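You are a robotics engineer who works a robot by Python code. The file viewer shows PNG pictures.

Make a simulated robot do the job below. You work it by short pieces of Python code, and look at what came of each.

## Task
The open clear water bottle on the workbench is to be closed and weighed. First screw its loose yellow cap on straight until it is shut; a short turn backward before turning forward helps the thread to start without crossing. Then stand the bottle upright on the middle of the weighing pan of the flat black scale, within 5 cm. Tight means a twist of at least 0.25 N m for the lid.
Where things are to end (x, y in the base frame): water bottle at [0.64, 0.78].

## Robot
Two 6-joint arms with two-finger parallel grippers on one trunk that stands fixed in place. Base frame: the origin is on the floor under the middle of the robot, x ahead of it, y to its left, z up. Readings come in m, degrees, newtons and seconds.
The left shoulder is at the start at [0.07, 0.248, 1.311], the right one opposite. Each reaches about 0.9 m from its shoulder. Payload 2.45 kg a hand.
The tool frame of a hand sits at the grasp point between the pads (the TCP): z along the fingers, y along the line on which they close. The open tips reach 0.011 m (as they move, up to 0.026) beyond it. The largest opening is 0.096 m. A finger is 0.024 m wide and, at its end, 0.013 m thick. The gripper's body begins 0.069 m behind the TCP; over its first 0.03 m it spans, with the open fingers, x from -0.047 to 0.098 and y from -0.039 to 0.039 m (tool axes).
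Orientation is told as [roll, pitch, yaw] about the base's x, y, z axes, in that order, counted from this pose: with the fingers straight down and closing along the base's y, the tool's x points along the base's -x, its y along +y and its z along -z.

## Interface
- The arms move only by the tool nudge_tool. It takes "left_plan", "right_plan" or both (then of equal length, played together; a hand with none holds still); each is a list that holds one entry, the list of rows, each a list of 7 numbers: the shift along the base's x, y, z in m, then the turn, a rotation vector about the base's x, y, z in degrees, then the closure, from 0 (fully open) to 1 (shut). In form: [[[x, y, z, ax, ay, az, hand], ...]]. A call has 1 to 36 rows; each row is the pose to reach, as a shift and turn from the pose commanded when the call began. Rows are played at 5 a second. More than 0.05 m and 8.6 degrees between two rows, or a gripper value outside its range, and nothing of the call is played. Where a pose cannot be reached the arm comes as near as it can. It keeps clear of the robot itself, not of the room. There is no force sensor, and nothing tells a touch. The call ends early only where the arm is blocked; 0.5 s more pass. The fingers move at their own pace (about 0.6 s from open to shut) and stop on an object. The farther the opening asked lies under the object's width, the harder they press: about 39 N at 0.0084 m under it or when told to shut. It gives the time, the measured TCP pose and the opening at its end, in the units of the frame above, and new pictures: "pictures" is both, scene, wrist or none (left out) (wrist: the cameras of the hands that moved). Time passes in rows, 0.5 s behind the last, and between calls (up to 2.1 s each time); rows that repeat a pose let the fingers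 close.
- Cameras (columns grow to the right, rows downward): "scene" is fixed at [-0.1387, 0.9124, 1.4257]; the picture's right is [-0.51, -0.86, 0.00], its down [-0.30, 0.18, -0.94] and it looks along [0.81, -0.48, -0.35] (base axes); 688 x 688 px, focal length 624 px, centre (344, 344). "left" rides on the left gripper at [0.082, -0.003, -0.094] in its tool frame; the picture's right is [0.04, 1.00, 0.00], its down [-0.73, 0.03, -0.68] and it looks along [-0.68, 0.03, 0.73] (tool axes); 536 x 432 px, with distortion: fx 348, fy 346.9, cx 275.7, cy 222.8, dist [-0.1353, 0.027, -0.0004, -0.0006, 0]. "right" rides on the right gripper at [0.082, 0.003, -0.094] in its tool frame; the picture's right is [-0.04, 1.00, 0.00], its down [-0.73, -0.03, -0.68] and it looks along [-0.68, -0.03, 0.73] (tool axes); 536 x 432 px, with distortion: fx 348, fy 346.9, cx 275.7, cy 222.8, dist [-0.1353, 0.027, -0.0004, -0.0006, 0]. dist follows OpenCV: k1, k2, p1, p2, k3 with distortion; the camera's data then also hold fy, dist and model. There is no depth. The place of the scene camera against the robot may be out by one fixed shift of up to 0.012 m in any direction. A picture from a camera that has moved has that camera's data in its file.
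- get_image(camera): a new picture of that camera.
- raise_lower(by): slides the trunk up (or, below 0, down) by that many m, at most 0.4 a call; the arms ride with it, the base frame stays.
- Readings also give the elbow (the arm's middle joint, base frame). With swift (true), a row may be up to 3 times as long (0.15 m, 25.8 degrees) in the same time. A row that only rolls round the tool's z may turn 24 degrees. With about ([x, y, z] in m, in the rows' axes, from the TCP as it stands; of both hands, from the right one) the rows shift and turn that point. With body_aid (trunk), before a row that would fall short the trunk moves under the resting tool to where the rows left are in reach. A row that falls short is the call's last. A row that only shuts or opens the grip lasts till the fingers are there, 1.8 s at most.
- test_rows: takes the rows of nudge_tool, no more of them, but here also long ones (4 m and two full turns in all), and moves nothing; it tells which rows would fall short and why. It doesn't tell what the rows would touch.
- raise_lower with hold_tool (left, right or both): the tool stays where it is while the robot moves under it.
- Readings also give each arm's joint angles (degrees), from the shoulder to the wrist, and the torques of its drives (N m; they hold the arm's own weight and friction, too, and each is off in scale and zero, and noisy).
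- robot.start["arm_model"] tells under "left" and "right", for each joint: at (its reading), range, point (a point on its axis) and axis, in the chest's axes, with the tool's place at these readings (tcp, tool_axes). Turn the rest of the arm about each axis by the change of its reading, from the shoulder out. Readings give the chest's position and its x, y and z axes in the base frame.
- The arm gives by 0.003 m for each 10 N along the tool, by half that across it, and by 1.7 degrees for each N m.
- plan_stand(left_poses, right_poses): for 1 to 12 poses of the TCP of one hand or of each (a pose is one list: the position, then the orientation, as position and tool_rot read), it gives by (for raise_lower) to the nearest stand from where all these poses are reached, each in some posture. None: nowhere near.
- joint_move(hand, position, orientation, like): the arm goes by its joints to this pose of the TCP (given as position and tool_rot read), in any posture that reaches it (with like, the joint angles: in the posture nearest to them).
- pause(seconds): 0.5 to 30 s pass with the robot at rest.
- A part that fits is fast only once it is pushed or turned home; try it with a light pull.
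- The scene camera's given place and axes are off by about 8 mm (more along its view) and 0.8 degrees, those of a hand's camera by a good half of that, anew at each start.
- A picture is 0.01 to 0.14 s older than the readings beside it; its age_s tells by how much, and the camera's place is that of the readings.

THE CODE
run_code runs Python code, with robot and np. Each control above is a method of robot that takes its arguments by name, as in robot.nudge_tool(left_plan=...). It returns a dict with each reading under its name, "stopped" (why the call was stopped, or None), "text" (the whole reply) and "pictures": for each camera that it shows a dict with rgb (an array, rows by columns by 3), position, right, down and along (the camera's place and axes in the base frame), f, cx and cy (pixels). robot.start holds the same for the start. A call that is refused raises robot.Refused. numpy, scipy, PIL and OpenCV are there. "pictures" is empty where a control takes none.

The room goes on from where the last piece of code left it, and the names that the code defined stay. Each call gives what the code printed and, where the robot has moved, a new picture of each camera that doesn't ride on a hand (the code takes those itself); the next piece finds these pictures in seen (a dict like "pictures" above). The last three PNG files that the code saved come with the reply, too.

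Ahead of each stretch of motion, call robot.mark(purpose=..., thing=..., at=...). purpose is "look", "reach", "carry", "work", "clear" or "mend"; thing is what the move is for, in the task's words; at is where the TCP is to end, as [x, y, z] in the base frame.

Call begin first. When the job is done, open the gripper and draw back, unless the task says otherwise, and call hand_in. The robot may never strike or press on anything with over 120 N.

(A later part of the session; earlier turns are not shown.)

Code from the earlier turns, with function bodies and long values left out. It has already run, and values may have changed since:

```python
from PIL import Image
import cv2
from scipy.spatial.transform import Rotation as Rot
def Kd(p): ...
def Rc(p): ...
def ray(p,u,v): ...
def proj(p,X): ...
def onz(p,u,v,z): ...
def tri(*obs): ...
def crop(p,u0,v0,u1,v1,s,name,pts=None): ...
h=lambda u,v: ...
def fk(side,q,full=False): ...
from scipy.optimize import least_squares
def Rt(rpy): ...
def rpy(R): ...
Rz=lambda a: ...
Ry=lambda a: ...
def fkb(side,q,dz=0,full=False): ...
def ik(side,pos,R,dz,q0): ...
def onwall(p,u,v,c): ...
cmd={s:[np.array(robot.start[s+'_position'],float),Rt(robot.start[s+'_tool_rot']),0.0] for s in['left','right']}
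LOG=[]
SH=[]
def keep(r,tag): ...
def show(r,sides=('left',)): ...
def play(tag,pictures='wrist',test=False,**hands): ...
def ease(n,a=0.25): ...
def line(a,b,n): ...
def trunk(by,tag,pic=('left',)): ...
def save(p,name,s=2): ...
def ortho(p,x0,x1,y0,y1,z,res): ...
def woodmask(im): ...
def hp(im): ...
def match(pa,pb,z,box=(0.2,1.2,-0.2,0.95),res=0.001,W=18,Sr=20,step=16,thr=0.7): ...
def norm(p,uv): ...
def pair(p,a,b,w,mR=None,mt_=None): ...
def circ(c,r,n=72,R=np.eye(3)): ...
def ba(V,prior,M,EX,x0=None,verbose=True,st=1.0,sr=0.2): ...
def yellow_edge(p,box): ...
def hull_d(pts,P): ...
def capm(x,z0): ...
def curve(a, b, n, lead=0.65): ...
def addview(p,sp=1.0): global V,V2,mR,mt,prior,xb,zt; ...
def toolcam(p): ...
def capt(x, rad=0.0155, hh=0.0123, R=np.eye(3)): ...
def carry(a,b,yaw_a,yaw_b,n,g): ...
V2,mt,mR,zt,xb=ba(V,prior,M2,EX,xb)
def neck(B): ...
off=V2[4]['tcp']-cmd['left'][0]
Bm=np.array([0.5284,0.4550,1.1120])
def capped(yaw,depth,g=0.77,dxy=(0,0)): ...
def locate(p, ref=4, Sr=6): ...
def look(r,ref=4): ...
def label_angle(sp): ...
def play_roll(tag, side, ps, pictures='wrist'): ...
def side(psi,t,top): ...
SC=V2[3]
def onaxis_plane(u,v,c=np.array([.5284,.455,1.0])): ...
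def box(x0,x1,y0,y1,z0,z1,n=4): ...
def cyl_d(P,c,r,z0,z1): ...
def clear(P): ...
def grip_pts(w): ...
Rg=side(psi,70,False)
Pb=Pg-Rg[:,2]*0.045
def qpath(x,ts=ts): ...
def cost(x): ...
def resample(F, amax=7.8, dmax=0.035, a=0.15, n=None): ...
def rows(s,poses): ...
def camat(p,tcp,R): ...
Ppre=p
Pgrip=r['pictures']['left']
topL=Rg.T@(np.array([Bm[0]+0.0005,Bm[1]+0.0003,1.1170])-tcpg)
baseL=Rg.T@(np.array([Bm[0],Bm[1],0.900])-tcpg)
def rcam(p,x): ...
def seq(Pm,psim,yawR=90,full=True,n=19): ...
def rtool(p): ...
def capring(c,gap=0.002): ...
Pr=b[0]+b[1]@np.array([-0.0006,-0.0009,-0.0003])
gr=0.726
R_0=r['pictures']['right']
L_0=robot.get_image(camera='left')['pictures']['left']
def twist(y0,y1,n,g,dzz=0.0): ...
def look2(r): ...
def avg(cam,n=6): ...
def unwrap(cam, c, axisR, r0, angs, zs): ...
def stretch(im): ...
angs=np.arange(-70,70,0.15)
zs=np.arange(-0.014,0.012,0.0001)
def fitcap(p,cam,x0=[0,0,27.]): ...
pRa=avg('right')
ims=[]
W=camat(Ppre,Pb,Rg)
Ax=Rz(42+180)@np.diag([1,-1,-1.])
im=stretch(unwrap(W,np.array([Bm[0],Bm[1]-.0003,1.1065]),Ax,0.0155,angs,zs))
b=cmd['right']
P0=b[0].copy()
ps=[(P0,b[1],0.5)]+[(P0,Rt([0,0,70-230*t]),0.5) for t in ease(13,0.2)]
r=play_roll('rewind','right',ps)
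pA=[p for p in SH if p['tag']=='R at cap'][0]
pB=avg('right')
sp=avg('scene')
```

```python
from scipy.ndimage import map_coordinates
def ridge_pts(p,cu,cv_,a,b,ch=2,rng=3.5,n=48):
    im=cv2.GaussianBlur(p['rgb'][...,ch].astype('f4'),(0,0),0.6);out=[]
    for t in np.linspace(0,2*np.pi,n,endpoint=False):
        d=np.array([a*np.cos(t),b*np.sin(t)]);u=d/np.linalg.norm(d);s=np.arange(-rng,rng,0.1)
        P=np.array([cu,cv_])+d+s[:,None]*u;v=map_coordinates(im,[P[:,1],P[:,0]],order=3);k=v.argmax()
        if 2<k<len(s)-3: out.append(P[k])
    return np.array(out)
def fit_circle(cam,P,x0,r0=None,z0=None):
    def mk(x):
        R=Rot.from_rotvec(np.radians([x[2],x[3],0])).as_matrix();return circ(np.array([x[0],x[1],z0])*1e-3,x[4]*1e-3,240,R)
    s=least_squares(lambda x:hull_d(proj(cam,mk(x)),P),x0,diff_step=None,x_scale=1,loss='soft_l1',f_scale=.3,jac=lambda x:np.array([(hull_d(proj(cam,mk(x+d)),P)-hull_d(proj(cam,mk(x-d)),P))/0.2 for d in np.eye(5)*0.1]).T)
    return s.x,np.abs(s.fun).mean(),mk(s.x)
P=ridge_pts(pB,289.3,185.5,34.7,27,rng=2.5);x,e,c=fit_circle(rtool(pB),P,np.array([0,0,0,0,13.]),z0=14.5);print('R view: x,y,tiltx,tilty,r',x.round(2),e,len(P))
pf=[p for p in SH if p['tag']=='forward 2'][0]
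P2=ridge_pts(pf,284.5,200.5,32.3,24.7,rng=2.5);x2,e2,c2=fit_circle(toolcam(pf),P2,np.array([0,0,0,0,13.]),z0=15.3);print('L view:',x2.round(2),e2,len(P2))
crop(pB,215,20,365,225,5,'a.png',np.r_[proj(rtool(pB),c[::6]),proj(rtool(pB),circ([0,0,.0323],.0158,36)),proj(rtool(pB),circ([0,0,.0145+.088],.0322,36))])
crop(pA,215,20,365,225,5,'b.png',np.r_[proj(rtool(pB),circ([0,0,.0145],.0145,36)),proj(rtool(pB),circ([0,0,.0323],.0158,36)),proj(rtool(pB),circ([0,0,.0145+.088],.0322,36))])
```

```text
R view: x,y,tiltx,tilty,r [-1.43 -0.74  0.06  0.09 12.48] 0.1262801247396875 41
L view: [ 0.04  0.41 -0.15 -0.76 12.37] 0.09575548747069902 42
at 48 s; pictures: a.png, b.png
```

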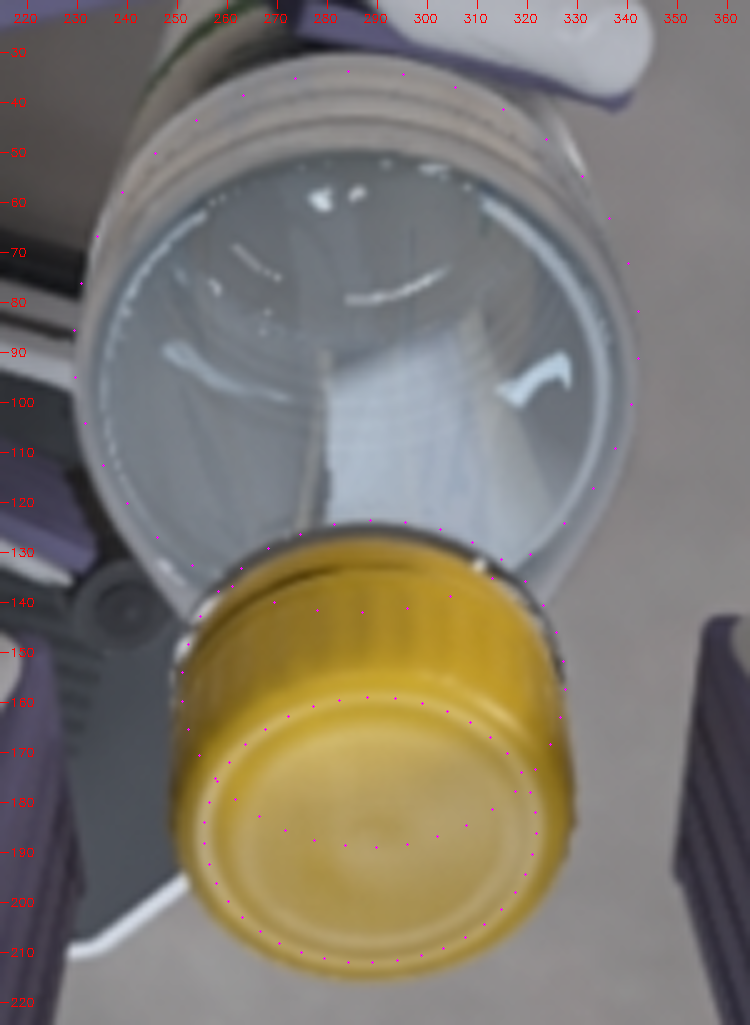

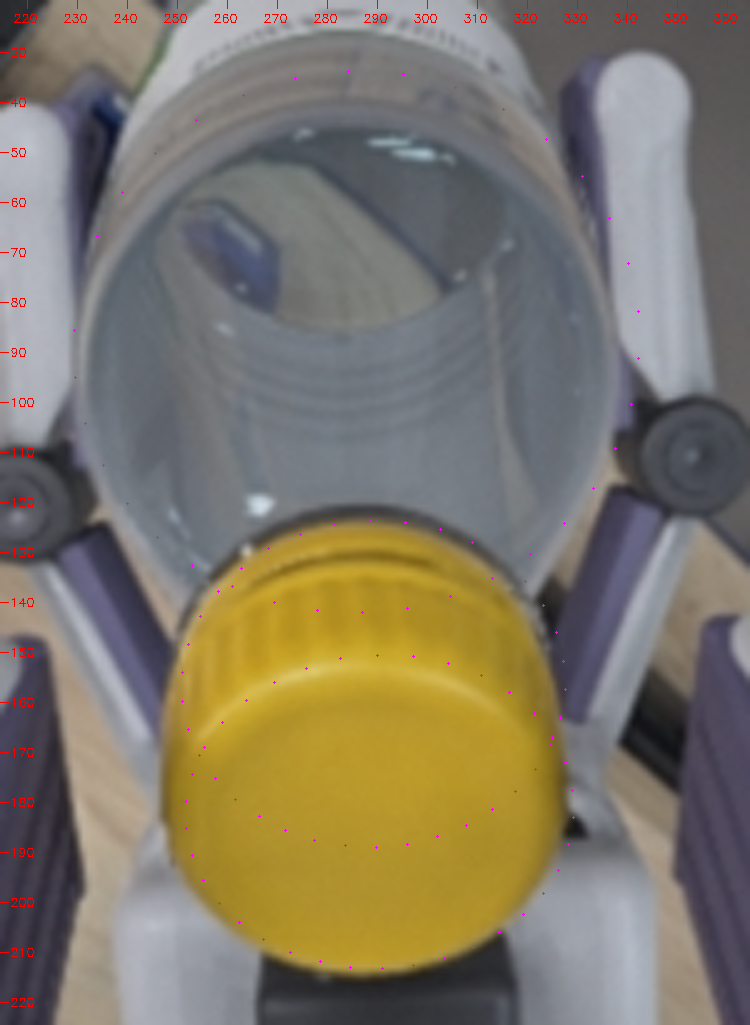

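```python
def z8(p,box=(235,112,345,222),s=6):
    u0,v0,u1,v1=box;f=cv2.resize(np.ascontiguousarray(p['rgb'][v0:v1,u0:u1]),None,fx=s,fy=s,interpolation=cv2.INTER_LANCZOS4).astype('f4')
    f=f+1.5*(f-cv2.GaussianBlur(f,(0,0),s*1.5));return np.clip(f*1.15,0,255).astype('u1')
Image.fromarray(np.vstack([np.hstack([z8(pA),z8(R_0)]),np.hstack([z8(pRa),z8(pB)])])).save('a.png')
for nm,p_ in [('A',pA),('grip',R_0),('twist',pRa),('B',pB)]:
    col=p_['rgb'][116:142,286:292].astype(float).mean(1)
    print(nm,'R',col[:,0].round().astype(int));print('   B',col[:,2].round().astype(int))
    print('   far',(p_['rgb'][208:220,286:292].astype(float).mean(1)@[1,0,-1]).round())
sp=avg('scene',12);Image.fromarray(z8(sp,(570,222,604,252),28)).save('b.png')
```

```text
A R [120 118 117 118 107  71  67  90 124 156 166 174 183 174 145 138 163 187
 194 184 174 174 176 177 177 178]
   B [134 132 129 128 115  76  65  70  72  68  52  44  47  46  31  30  43  47
  44  36  32  35  36  36  35  35]
   far [141. 142. 144. 144. 136. 112.  74.  35.  10.  -1.  -4.  -4.]
grip R [127 128 125  98  81  86 121 173 186 190 199 203 176 148 166 198 211 206
 196 194 196 198 198 199 200 200]
   B [141 140 134 105  83  74  77  87  68  52  52  56  42  24  37  51  50  44
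  37  38  40  40  39  39  39  39]
   far [128. 129. 123. 104.  70.  33.   8.  -2.  -5.  -6.  -7.  -8.]
twist R [118 118 117 100  79  80 106 151 164 171 182 184 157 133 156 186 194 188
 176 176 178 179 180 180 180 180]
   B [131 130 126 106  82  71  70  78  61  48  48  50  32  15  31  46  46  40
  34  36  38  38  37  36  36  36]
   far [ 80.  78.  67.  45.  19.  -0. -10. -12. -12. -12. -12. -12.]
B R [171 170 170 169 166 165 167 162 124  85  88 112 140 150 152 151 142 138
 154 160 159 159 159 158 158 158]
   B [198 197 196 194 191 189 189 180 135  86  73  72  70  56  45  39  31  27
  39  39  35  36  38  39  38  38]
   far [73. 76. 80. 80. 81. 85. 87. 71. 41. 16.  5.  2.]
at 48 s; pictures: a.png, b.png
```

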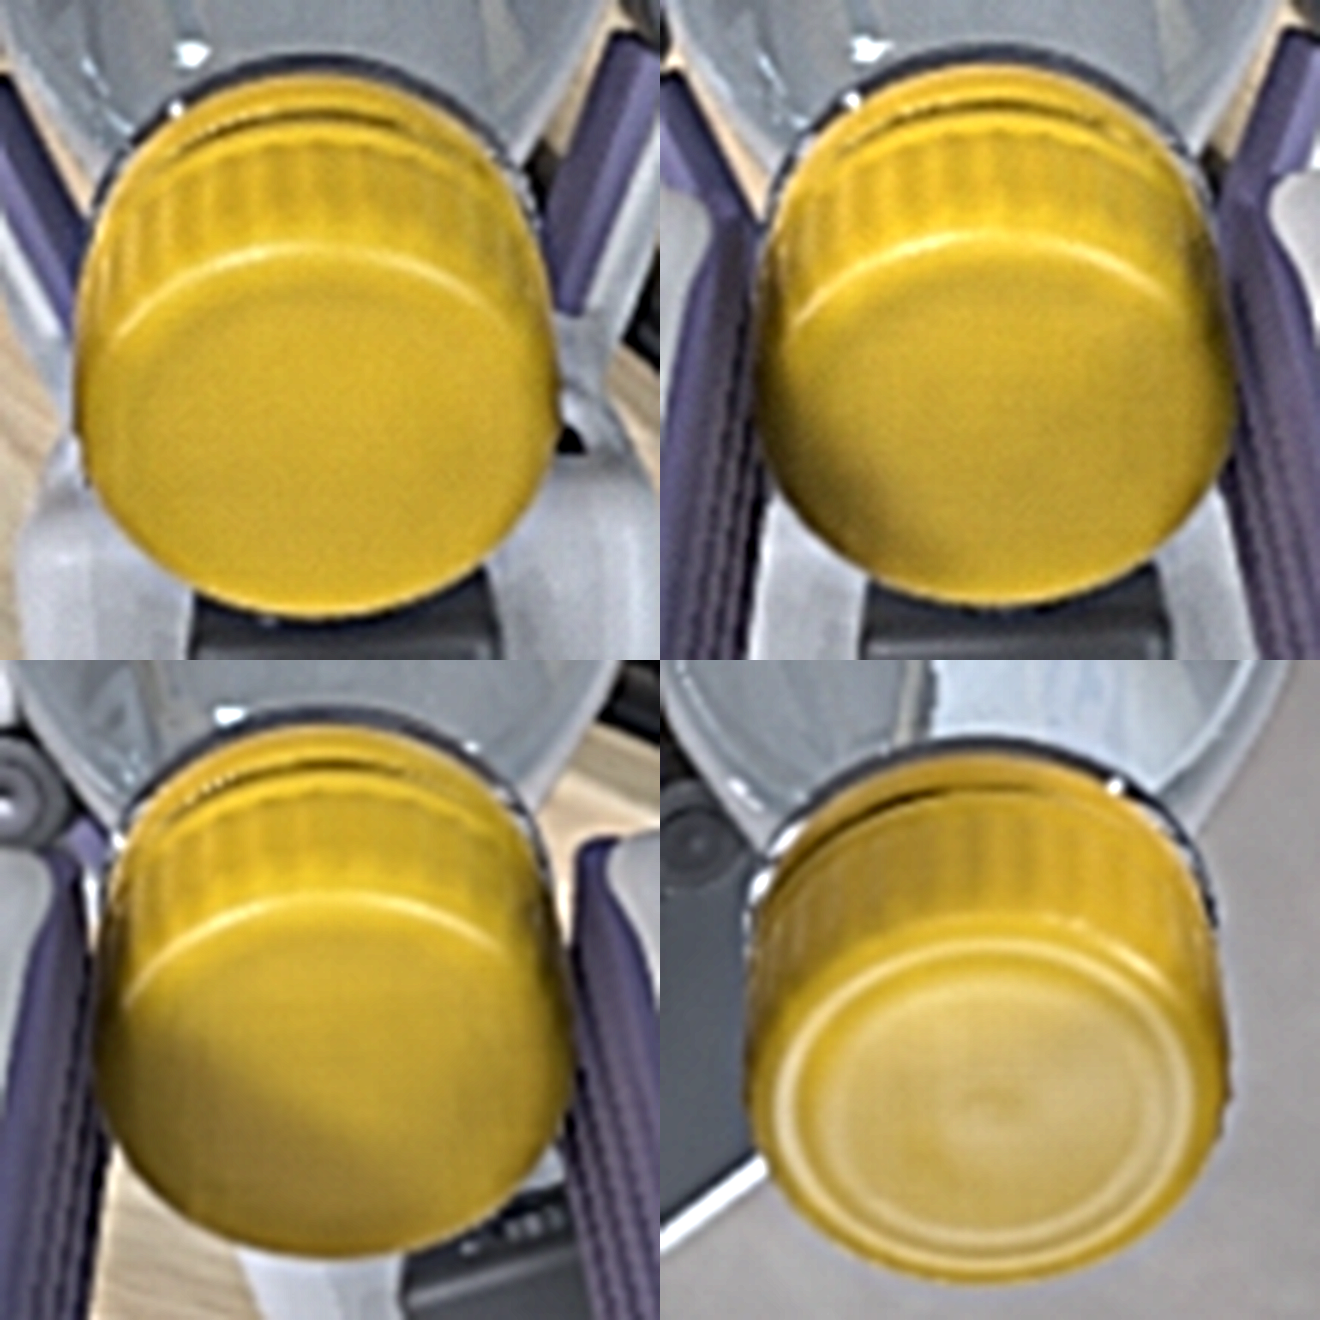

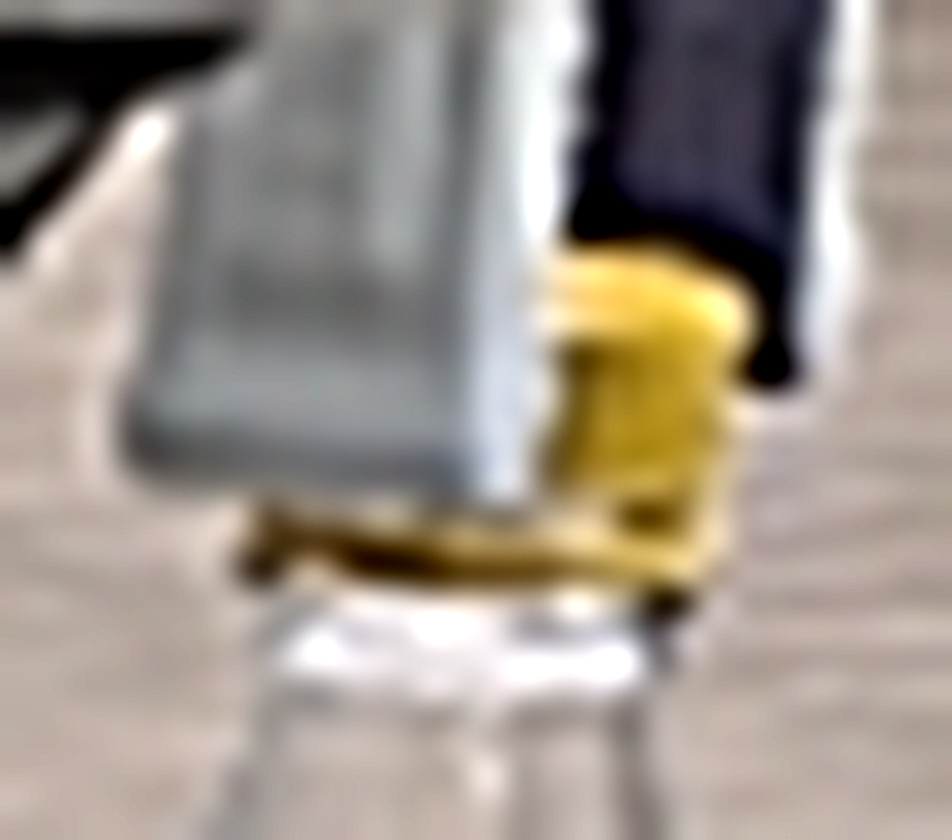

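```python
b=cmd['right'];Pr=b[0]+b[1]@np.array([-0.0007,-0.0004,-0.0006]);gr=0.76
ps=[(Pr,b[1],0.62),(Pr,b[1],gr)]+[(Pr+[0,0,0.0020*t],Rt([0,0,-160+250*t]),gr) for t in ease(16,0.25)]
r=play_roll('unscrew','right',ps)
print('L',r['left_position'],r['left_tool_rot'],r['left_width'],r['left_joint torques'])
def gapm(p):
    col=p['rgb'][110:142,286:293].astype(float).mean(1)[:,2];d=np.diff(col);k=d[:20].argmin();w=-d[k-1:k+2];fl=110+k+.5+(w[2]-w[0])/w.sum()
    f=p['rgb'][203:224,286:293].astype(float).mean(1)@[1,0,-1];d=np.diff(f);k=d.argmin();w=-d[k-2:k+3];far=203+k+.5+w@np.arange(-2,3)/w.sum()
    return round(fl,1),round(far,1),round(far-fl,1)
print([gapm(x) for x in (pA,R_0,pRa,pB)])
def look3():
    pR=avg('right',4);pL=robot.get_image(camera='left')['pictures']['left'];print('flange, far edge, span',gapm(pR))
    t=L_0['rgb'][160:290,270:330].astype('f4').mean(2);c=cv2.matchTemplate(pL['rgb'][140:310,230:370].astype('f4').mean(2),t,cv2.TM_CCOEFF_NORMED)
    k,l=np.unravel_index(c.argmax(),c.shape);print('label shift px (u,v)',l-40,k-20,c.max().round(2))
    sp=avg('scene',6);Image.fromarray(np.hstack([z8(pR),z8(sp,(568,222,601,255),20)])).save('a.png');return pR
pU=look3()
```

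```text
t 52.5 stopped None chest [0.0053, 0.0003, 1.2597]
right [0.6602, -0.1091, 1.2243] [0.1, 0.1, 89.8] 0.0311 q [134.8, -14.6, 0.0, 60.7, 10.6, -73.3, -82.3] tau [19.9, 2.91, 0.69, -6.86, 0.47, 0.23, -0.11]
  err mm [-1.8 -2.2  0.1] deg [-0.1  0.1 -0.2]
L [0.6597, -0.1084, 1.0887] [-0.4, -69.8, -87.6] 0.0595 [19.31, 2.34, -0.17, -8.04, 1.7, 2.13, 0.11]
[(np.float64(120.5), np.float64(214.2), np.float64(93.7)), (np.float64(118.8), np.float64(212.3), np.float64(93.5)), (np.float64(119.3), np.float64(211.4), np.float64(92.1)), (np.float64(124.2), np.float64(215.9), np.float64(91.7))]
flange, far edge, span (np.float64(118.7), np.float64(214.8), np.float64(96.1))
label shift px (u,v) 1 0 0.99
at 53 s; pictures: scene, a.png
```

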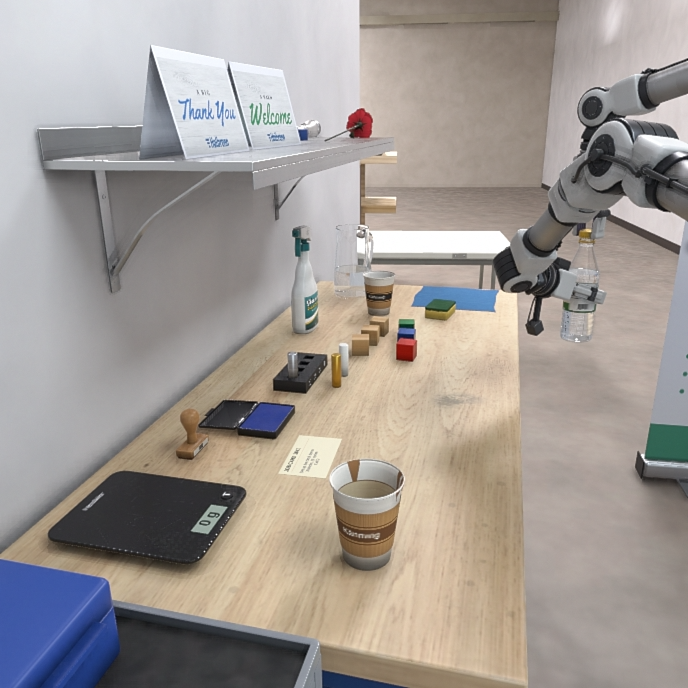

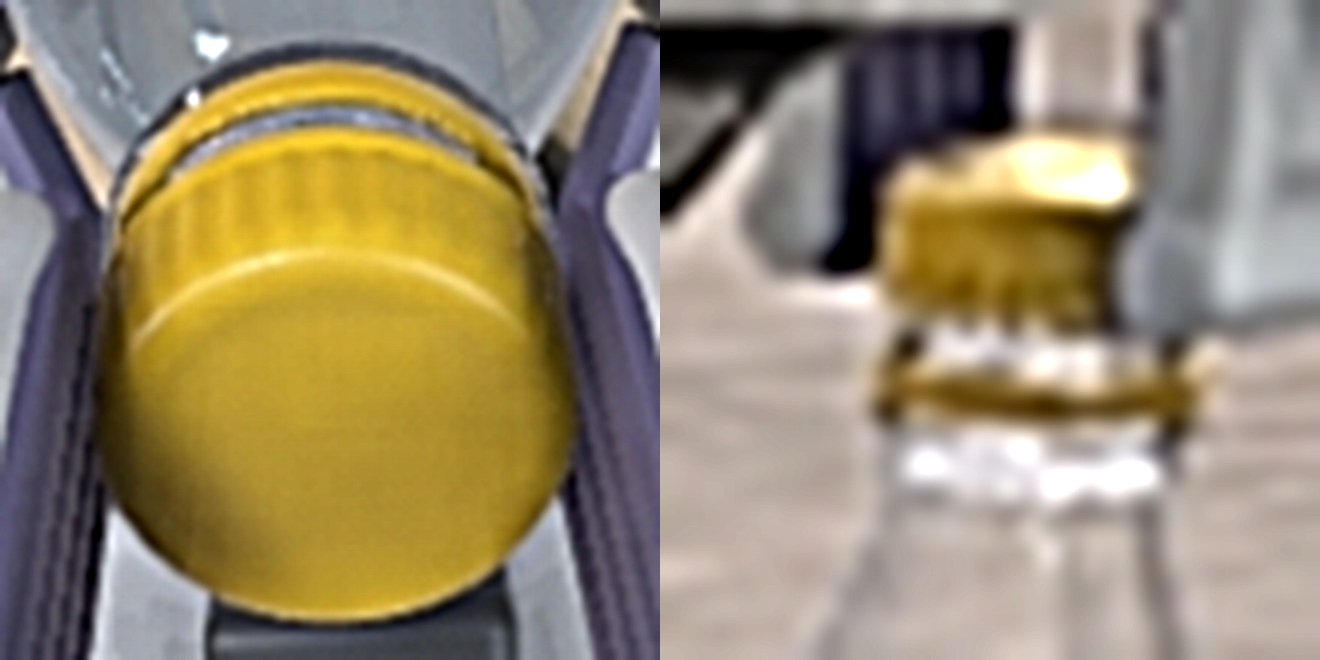

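```python
r=twist(90,125,4,gr,0.0010);pU2=look3()
```

```text
t 53.8 stopped None chest [0.0053, 0.0003, 1.2597]
right [0.6599, -0.1092, 1.2243] [0.3, -0.1, 125.2] 0.0311 q [134.7, -14.6, 0.0, 60.6, 10.6, -73.5, -117.8] tau [19.76, 2.62, 0.72, -6.23, -0.01, 0.16, -0.09]
  err mm [-2.1 -2.3  1.1] deg [-0.09  0.3   0.2 ]
L [0.6602, -0.1095, 1.0877] [-0.1, -69.8, -87.9] 0.0595 [111.9, -18.1, 0.0, 67.1, -86.5, 67.5, 47.3] [19.78, 3.73, -0.56, -8.37, 1.71, 2.04, 0.25]
flange, far edge, span (np.float64(118.4), np.float64(214.6), np.float64(96.3))
label shift px (u,v) 1 -1 0.99
at 54 s; pictures: scene, a.png
```

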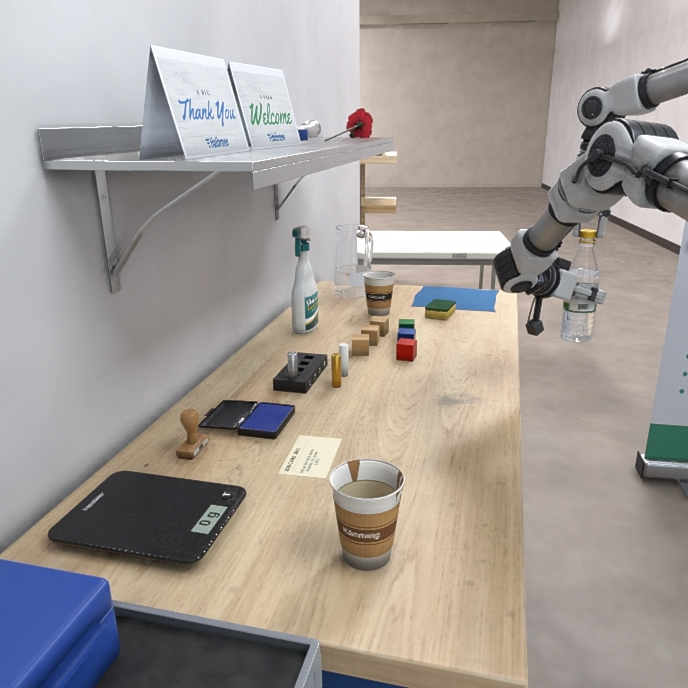

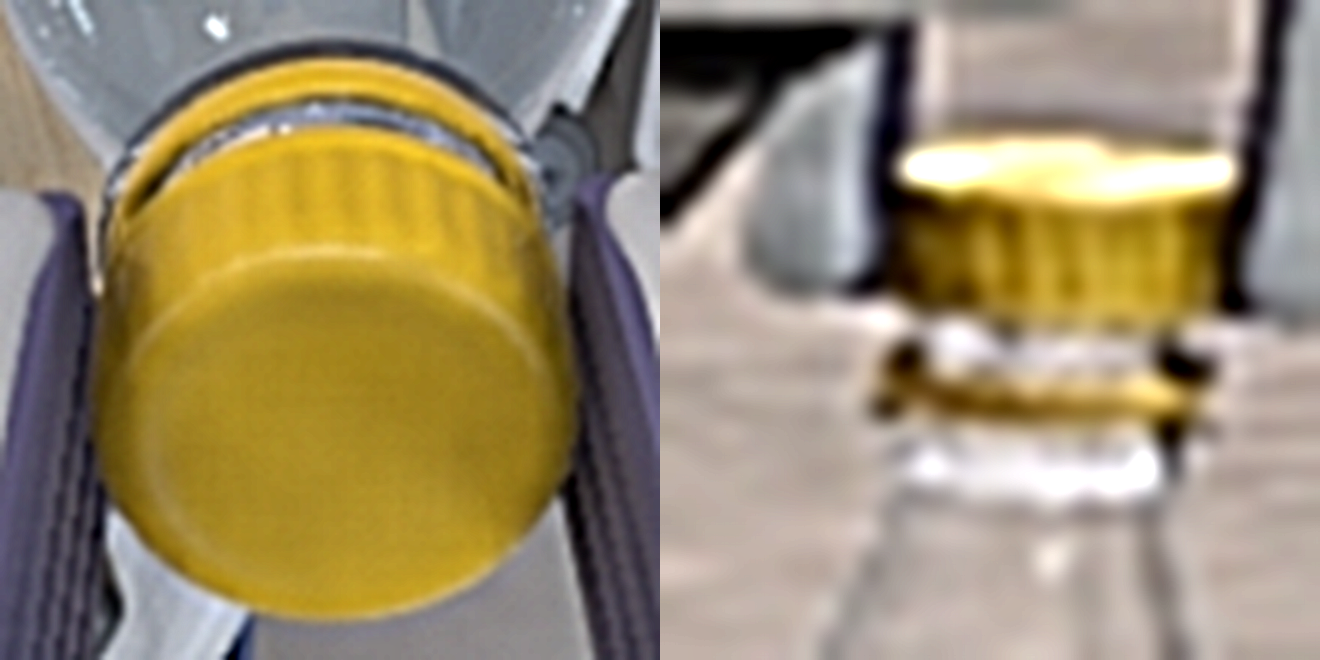

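```python
r=twist(125,174,5,gr,0.0005);pU3=look3()
for tg in ['cap press','back turn','forward 1','forward 2']:
    p_=[p for p in SH if p['tag']==tg][0]
    col=p_['rgb'][128:150,281:288].astype(float).mean(1)[:,2];d=np.diff(col);k=d[:16].argmin();w=-d[k-1:k+2];fl=128+k+.5+(w[2]-w[0])/w.sum()
    f=p_['rgb'][218:238,281:288].astype(float).mean(1)@[1,0,-1];d=np.diff(f);k=d.argmin();w=-d[k-2:k+3];far=218+k+.5+w@np.arange(-2,3)/w.sum()
    print(tg,round(fl,1),round(far,1),round(far-fl,1))
```

```text
t 55.3 stopped None chest [0.0055, 0.0003, 1.2597]
right [0.6601, -0.109, 1.2239] [0.0, 0.0, 174.1] 0.0311 q [134.9, -14.7, 0.0, 60.9, 10.6, -73.0, -166.6] tau [18.89, 3.01, 0.61, -5.9, 0.01, 0.05, -0.06]
  err mm [-1.9 -2.1  1.2] deg [0.  0.  0.1]
L [0.6603, -0.1095, 1.0874] [0.0, -69.8, -87.9] 0.0595 [111.9, -18.1, 0.0, 67.1, -86.4, 67.5, 47.2] [21.33, 3.59, -0.85, -8.94, 2.13, 2.3, 0.13]
flange, far edge, span (np.float64(119.4), np.float64(215.5), np.float64(96.0))
label shift px (u,v) 1 -1 0.99
cap press 135.9 228.3 92.4
back turn 136.0 227.7 91.8
forward 1 136.7 228.3 91.6
forward 2 139.2 229.2 90.0
at 55 s; pictures: scene, a.png
```

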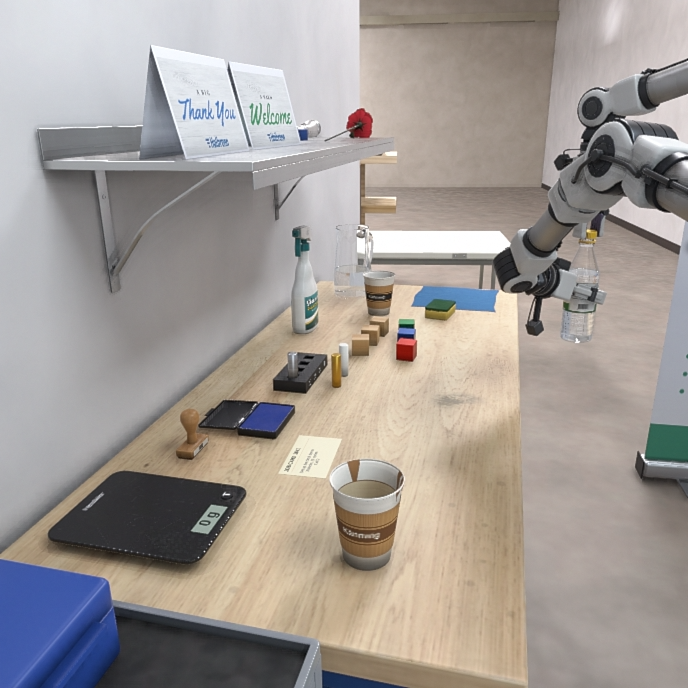

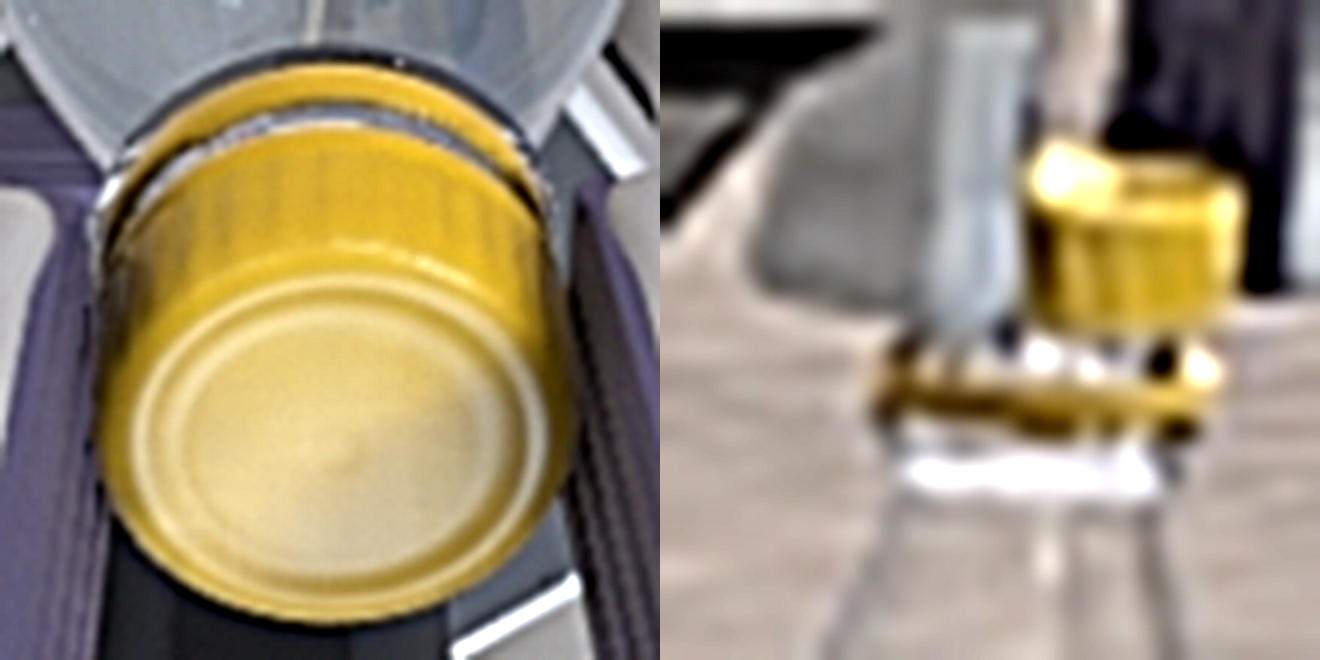

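```python
robot.mark(purpose='work',thing='yellow cap',at=[0.661,-0.109,1.220])
r=twist(174,-66,15,gr,0.0022);pF1=look3()
```

```text
t 58.7 stopped None chest [0.0054, 0.0003, 1.2597]
right [0.6589, -0.1095, 1.221] [0.0, -0.2, -66.3] 0.0311 q [135.0, -14.8, 0.0, 61.5, 10.7, -72.4, 73.6] tau [18.86, 3.04, 0.67, -6.19, 0.06, -0.06, -0.06]
  err mm [-3.1 -2.6  0.5] deg [-0.18 -0.08 -0.3 ]
L [0.6602, -0.1093, 1.0875] [0.6, -69.8, -88.7] 0.0595 [112.0, -18.1, 0.0, 67.2, -86.5, 67.4, 47.0] [20.86, 2.54, -1.28, -8.07, 2.25, 2.07, 0.28]
flange, far edge, span (np.float64(121.7), np.float64(215.3), np.float64(93.6))
label shift px (u,v) 1 -1 0.99
at 59 s; pictures: scene, a.png
```

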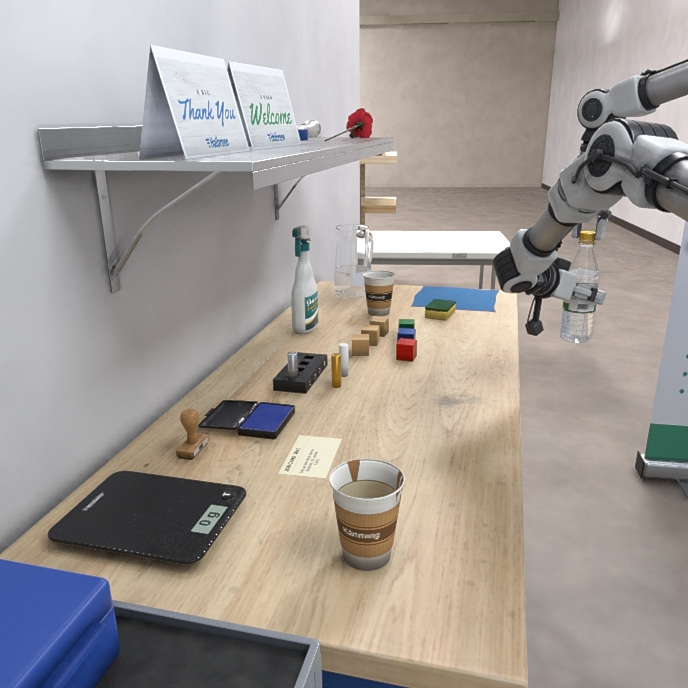

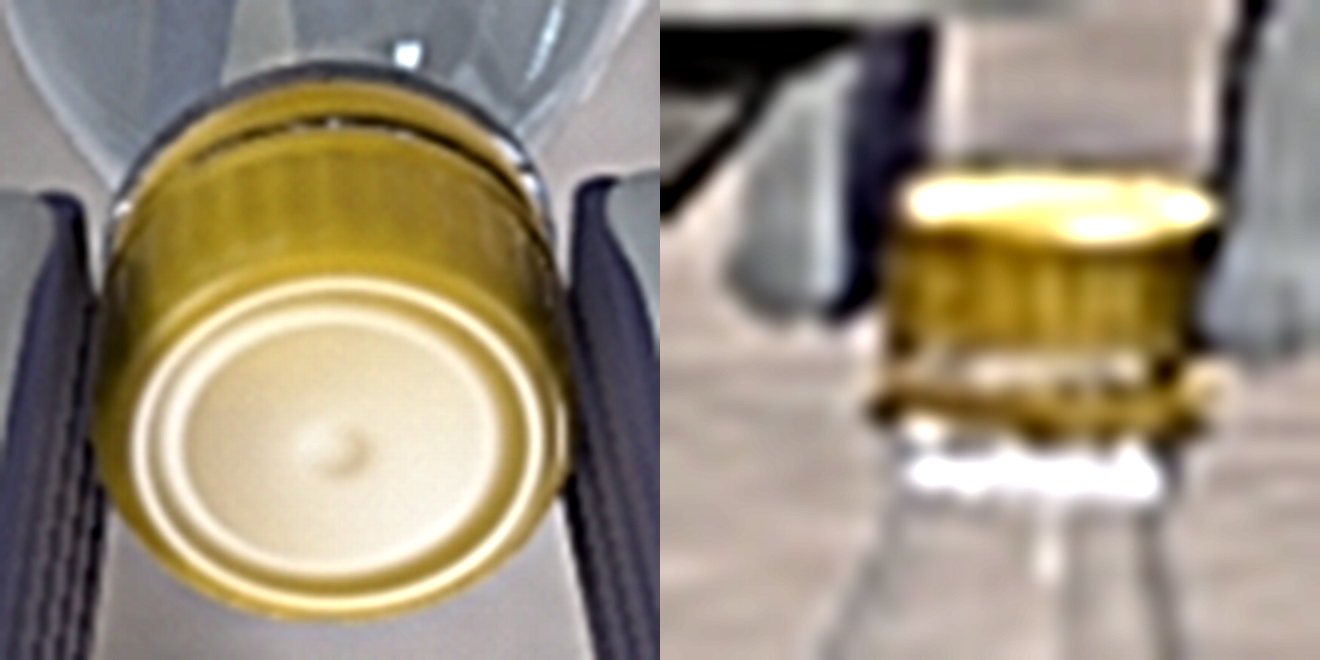

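```python
r=twist(-66,-101,5,gr,0.0003);pF2=look3()
```

```text
t 60.3 stopped None chest [0.0056, 0.0002, 1.2597]
right [0.6602, -0.1077, 1.2202] [-0.2, -0.1, -100.6] 0.0311 q [134.7, -14.8, 0.0, 61.1, 10.7, -72.8, 108.1] tau [18.67, 2.57, 0.65, -5.85, 0.06, 0.47, 0.16]
  err mm [-1.8 -0.8 -0. ] deg [-0.06  0.22  0.4 ]
L [0.6603, -0.1094, 1.0886] [0.5, -70.0, -89.1] 0.0595 [111.6, -18.0, 0.0, 66.6, -87.1, 67.8, 47.3] [22.2, 2.8, -1.02, -7.95, 2.54, 2.36, 0.28]
flange, far edge, span (np.float64(122.0), np.float64(215.0), np.float64(93.0))
label shift px (u,v) 1 -1 1.0
at 60 s; pictures: scene, a.png
```

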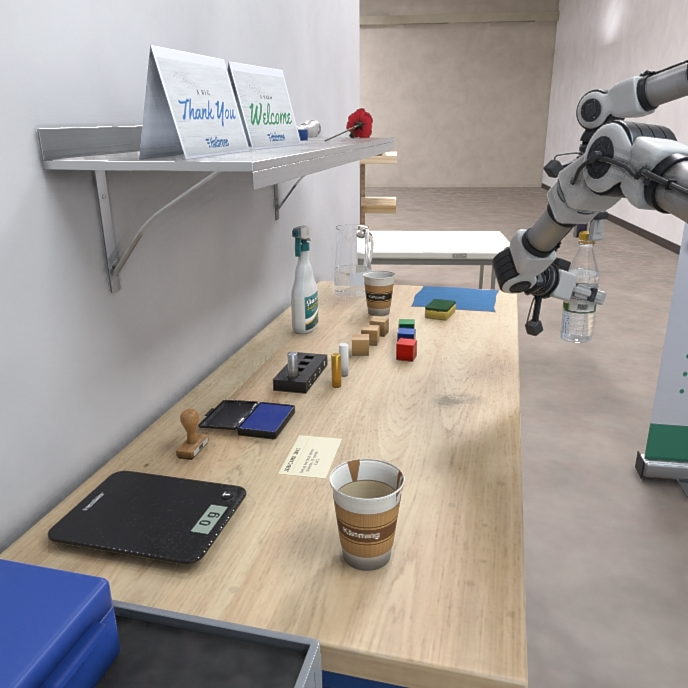

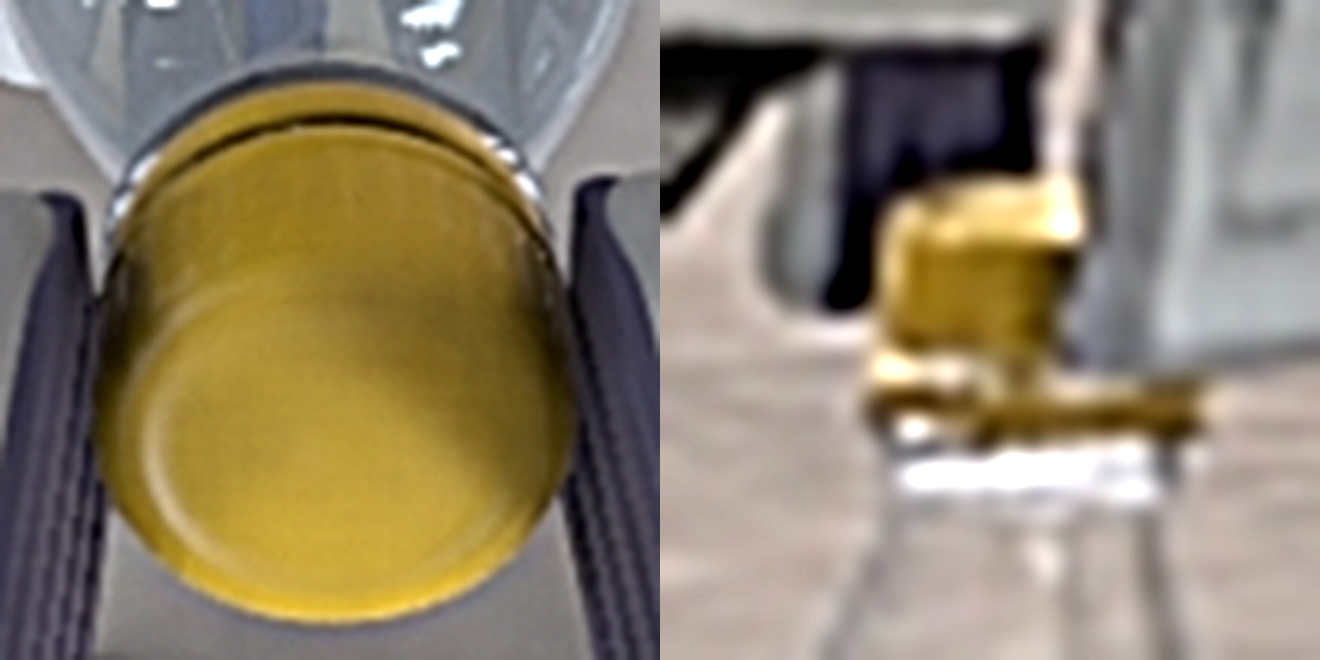

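```python
r=twist(-101,-111,3,gr,0.0);pF3=look3()
```

```text
t 61.4 stopped None chest [0.0057, 0.0003, 1.2597]
right [0.6606, -0.1067, 1.2197] [-0.5, -0.1, -110.1] 0.0311 q [134.4, -14.8, 0.0, 60.7, 10.7, -73.2, 117.8] tau [19.21, 3.09, 0.69, -6.13, 0.07, 0.37, 0.23]
  err mm [-1.4  0.2 -0.5] deg [0.08 0.5  0.9 ]
L [0.6604, -0.1093, 1.0885] [-0.1, -70.0, -88.6] 0.0595 [111.4, -17.9, 0.0, 66.2, -87.4, 68.0, 47.7] [21.36, 3.3, -1.03, -7.78, 2.44, 1.89, 0.29]
flange, far edge, span (np.float64(126.6), np.float64(214.9), np.float64(88.3))
label shift px (u,v) 4 -1 0.99
at 61 s; pictures: scene, a.png
```

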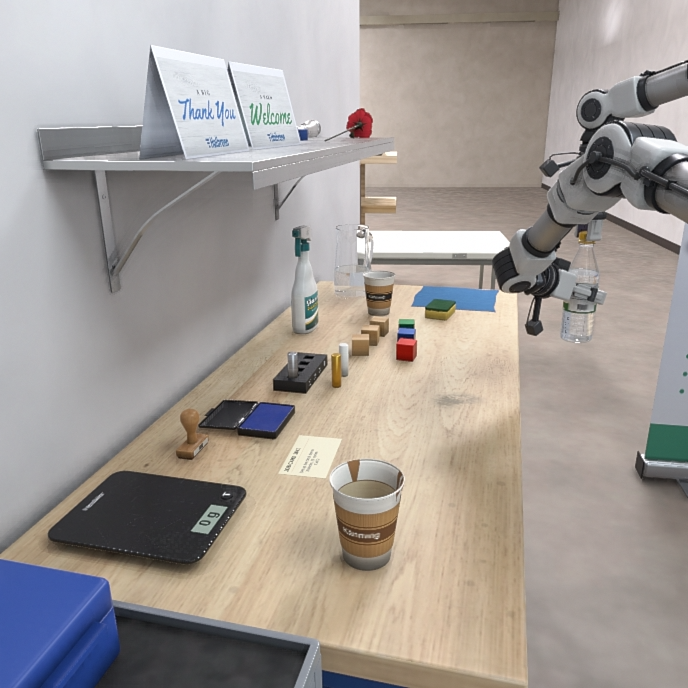

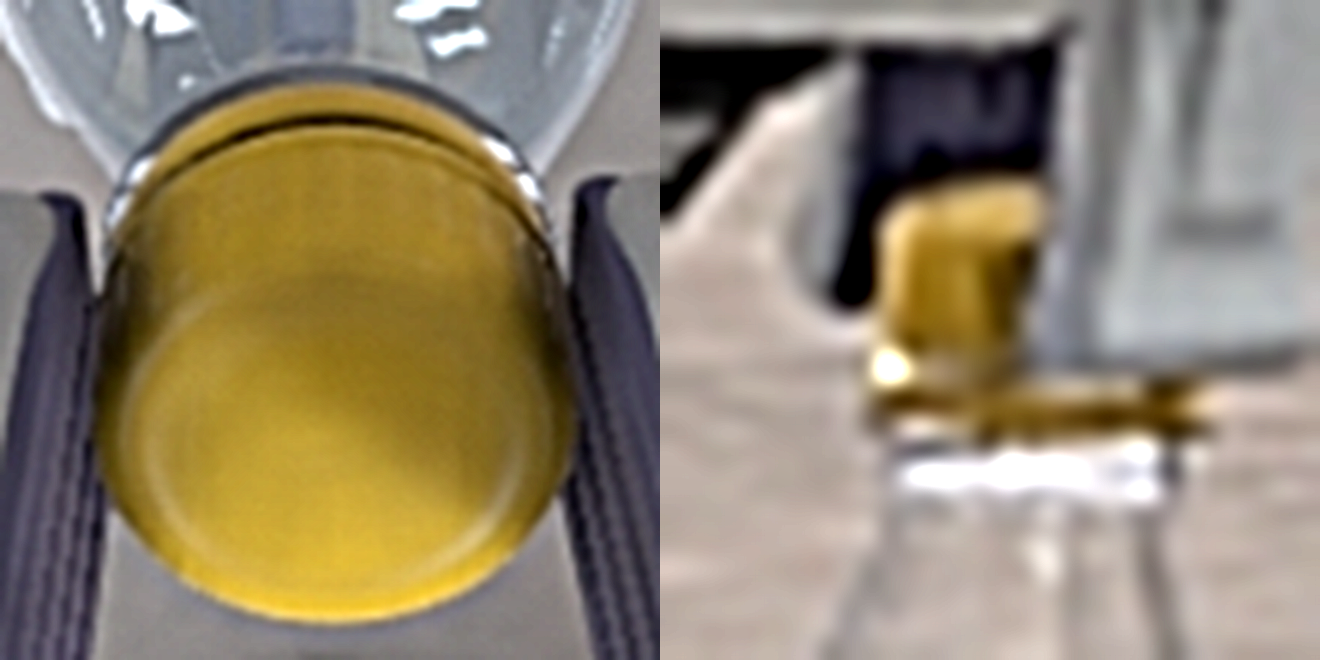

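```python
gl=0.47;gr=0.81
a=cmd['left'];P0=cmd['right'][0]
ys=[-111,-111]+list(-111-14*ease(4,0.25))
r=play('tighten',left=[(a[0],a[1],gl)]*len(ys),right=[(P0,Rt([0,0,y]),gr) for y in ys])
pF4=look3()
def ribs(p):
    c=np.array([-0.0005,0,0.0265]);an=np.arange(-50,50,0.25)
    im=unwrap(rtool(p),c,np.eye(3),0.0155,an,np.arange(-0.009,-0.004,0.0002)).astype(float)[...,:2].mean(2).mean(0)
    from scipy.ndimage import gaussian_filter1d as gf
    d=im-gf(im,16);w=np.hanning(len(d))
    return [(per,round(float(np.abs(z)),2),round(float(np.degrees(np.angle(z))/360*per),1)) for per in (7.5,8.18,8.57,9,10) for z in [np.sum(d*w*np.exp(2j*np.pi*an/per))/w.sum()]]
for nm,p_ in [('R0',R_0),('tw',pRa),('U',pU),('U2',pU2),('U3',pU3),('F1',pF1),('F2',pF2),('F3',pF3),('F4',pF4)]: print(nm,ribs(p_))
```

```text
t 63.0 stopped None chest [0.0055, 0.0004, 1.2597]
left [0.6587, -0.108, 1.0887] [-0.4, -70.1, -89.6] 0.0579 q [111.0, -17.7, 0.0, 65.0, -88.7, 68.9, 48.4] tau [19.68, 3.43, -0.59, -6.65, 2.54, 0.72, 0.44]
  err mm [-3.8  0.8  0.5] deg [-0.1   0.13 -1.98]
right [0.6593, -0.1079, 1.2204] [-0.1, -0.2, -122.9] 0.0311 q [134.8, -14.8, 0.0, 61.3, 10.8, -72.6, 130.3] tau [20.08, 3.64, 0.64, -6.87, 0.01, 0.34, 0.63]
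  err mm [-2.7 -1.   0.2] deg [-0.11  0.19  2.1 ]
flange, far edge, span (np.float64(121.4), np.float64(213.7), np.float64(92.2))
label shift px (u,v) 11 -1 0.98
R0 [(7.5, 0.09, 1.8), (8.18, 0.09, -0.4), (8.57, 0.12, -1.7), (9, 0.28, -2.7), (10, 0.86, -1.9)]
tw [(7.5, 0.05, -0.2), (8.18, 0.04, 0.5), (8.57, 0.11, 1.4), (9, 0.24, 1.7), (10, 0.39, 3.4)]
U [(7.5, 0.01, -0.9), (8.18, 0.12, -1.8), (8.57, 0.14, -2.5), (9, 0.3, -3.1), (10, 1.13, -2.4)]
U2 [(7.5, 0.05, 2.2), (8.18, 0.08, -3.0), (8.57, 0.14, -3.2), (9, 0.15, -2.1), (10, 1.22, -1.0)]
U3 [(7.5, 0.17, 1.0), (8.18, 0.06, 0.5), (8.57, 0.04, -3.2), (9, 0.14, 2.5), (10, 0.78, 2.1)]
F1 [(7.5, 0.09, -0.3), (8.18, 0.07, -1.1), (8.57, 0.09, -2.3), (9, 0.26, -2.7), (10, 0.81, -2.4)]
F2 [(7.5, 0.06, 1.4), (8.18, 0.04, -2.8), (8.57, 0.07, -3.8), (9, 0.16, 3.8), (10, 0.4, 3.7)]
F3 [(7.5, 0.11, 1.3), (8.18, 0.1, 1.4), (8.57, 0.05, 1.4), (9, 0.06, 2.9), (10, 0.33, 3.5)]
F4 [(7.5, 0.06, -3.3), (8.18, 0.07, 0.5), (8.57, 0.16, 2.0), (9, 0.3, 2.7), (10, 0.34, 1.7)]
at 63 s; pictures: scene, a.png
```

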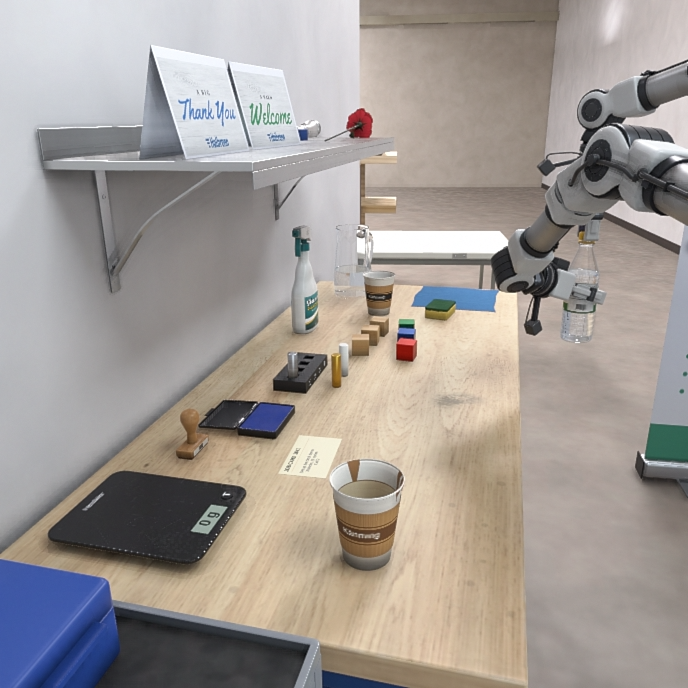

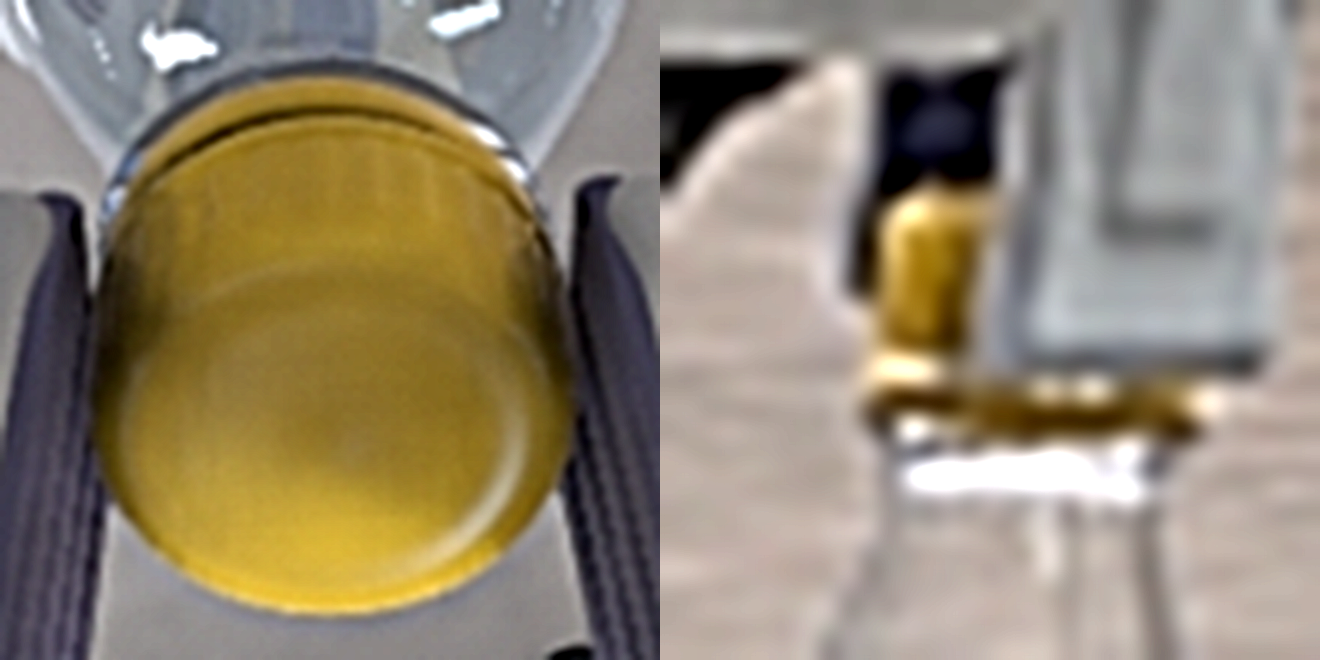

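```python
b=cmd['right']
robot.mark(purpose='clear',thing='yellow cap',at=[0.66,-0.11,1.265])
r=play('R off',right=[(b[0],b[1],0.45),(b[0]+[0,0,0.016],b[1],0.45),(b[0]+[0,0,0.036],b[1],0.45),(b[0]+[0,0,0.045],b[1],0.45)])
print('L',r['left_position'],r['left_tool_rot'],r['left_width'],r['left_joint torques'])
pL=avg('left',3);Image.fromarray(np.hstack([Pgrip['rgb'],pL['rgb']])).save('a.png')
sp=avg('scene',8)
Lp=cmd['left'][0]+off;LR=cmd['left'][1]
crop(sp,545,215,625,350,8,'b.png',proj(SC,np.vstack([circ(Lp+LR@topL,.0155,16),circ(Lp+LR@baseL+[0,0,.006],.0315,24)])))
dS=[(382,1060),(424,1008),(456,1012),(416,1069)]
d0=[(936,288),(843,313),(856,338)]
print('display',[tri((V2[0],*h(*a_)),(V2[4],*h(*b_))) for a_,b_ in [((843,313),(274,368)),((857,337),(304,361)),((937,288),(346,430)),((924,263),(315,437))]])
print('display',[tri((V2[0],*h(*a_)),(V2[4],*h(*b_))) for a_,b_ in [((843,313),(304,361)),((857,337),(274,368)),((937,288),(315,437)),((924,263),(346,430))]])
Image.fromarray(np.hstack([ortho(V2[k],0.45,0.82,0.6,0.95,0.919,0.001) for k in (0,3,4)])).save('c.png')
```

```text
t 64.4 stopped None chest [0.0056, 0.0004, 1.2597]
right [0.6595, -0.1075, 1.2655] [-0.1, -0.2, -125.0] 0.0532 q [136.0, -14.2, 0.0, 55.3, 10.2, -79.8, 133.1] tau [20.44, 3.57, 0.66, -6.95, -0.09, 0.06, -0.12]
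  err mm [-2.5 -0.6  0.3] deg [-0.11  0.2  -0.  ]
L [0.66, -0.1096, 1.0879] [-0.6, -70.0, -87.1] 0.0582 [19.65, 2.81, -0.78, -6.99, 1.63, 1.86, 0.08]
display [(array([0.5901, 0.692 , 0.9091]), [0.0093, 0.0093]), (array([0.5814, 0.6785, 0.9313]), [0.0082, 0.0082]), (array([0.5394, 0.7177, 0.9332]), [0.0085, 0.0085]), (array([0.5476, 0.737 , 0.9081]), [0.0095, 0.0095])]
display [(array([0.5786, 0.6796, 0.9171]), [0.0008, 0.0008]), (array([0.5941, 0.6933, 0.9202]), [0.0001, 0.0001]), (array([0.5522, 0.7367, 0.9197]), [0.0004, 0.0004]), (array([0.5356, 0.7208, 0.9184]), [0.0001, 0.0001])]
at 64 s; pictures: scene, a.png, b.png, c.png
```

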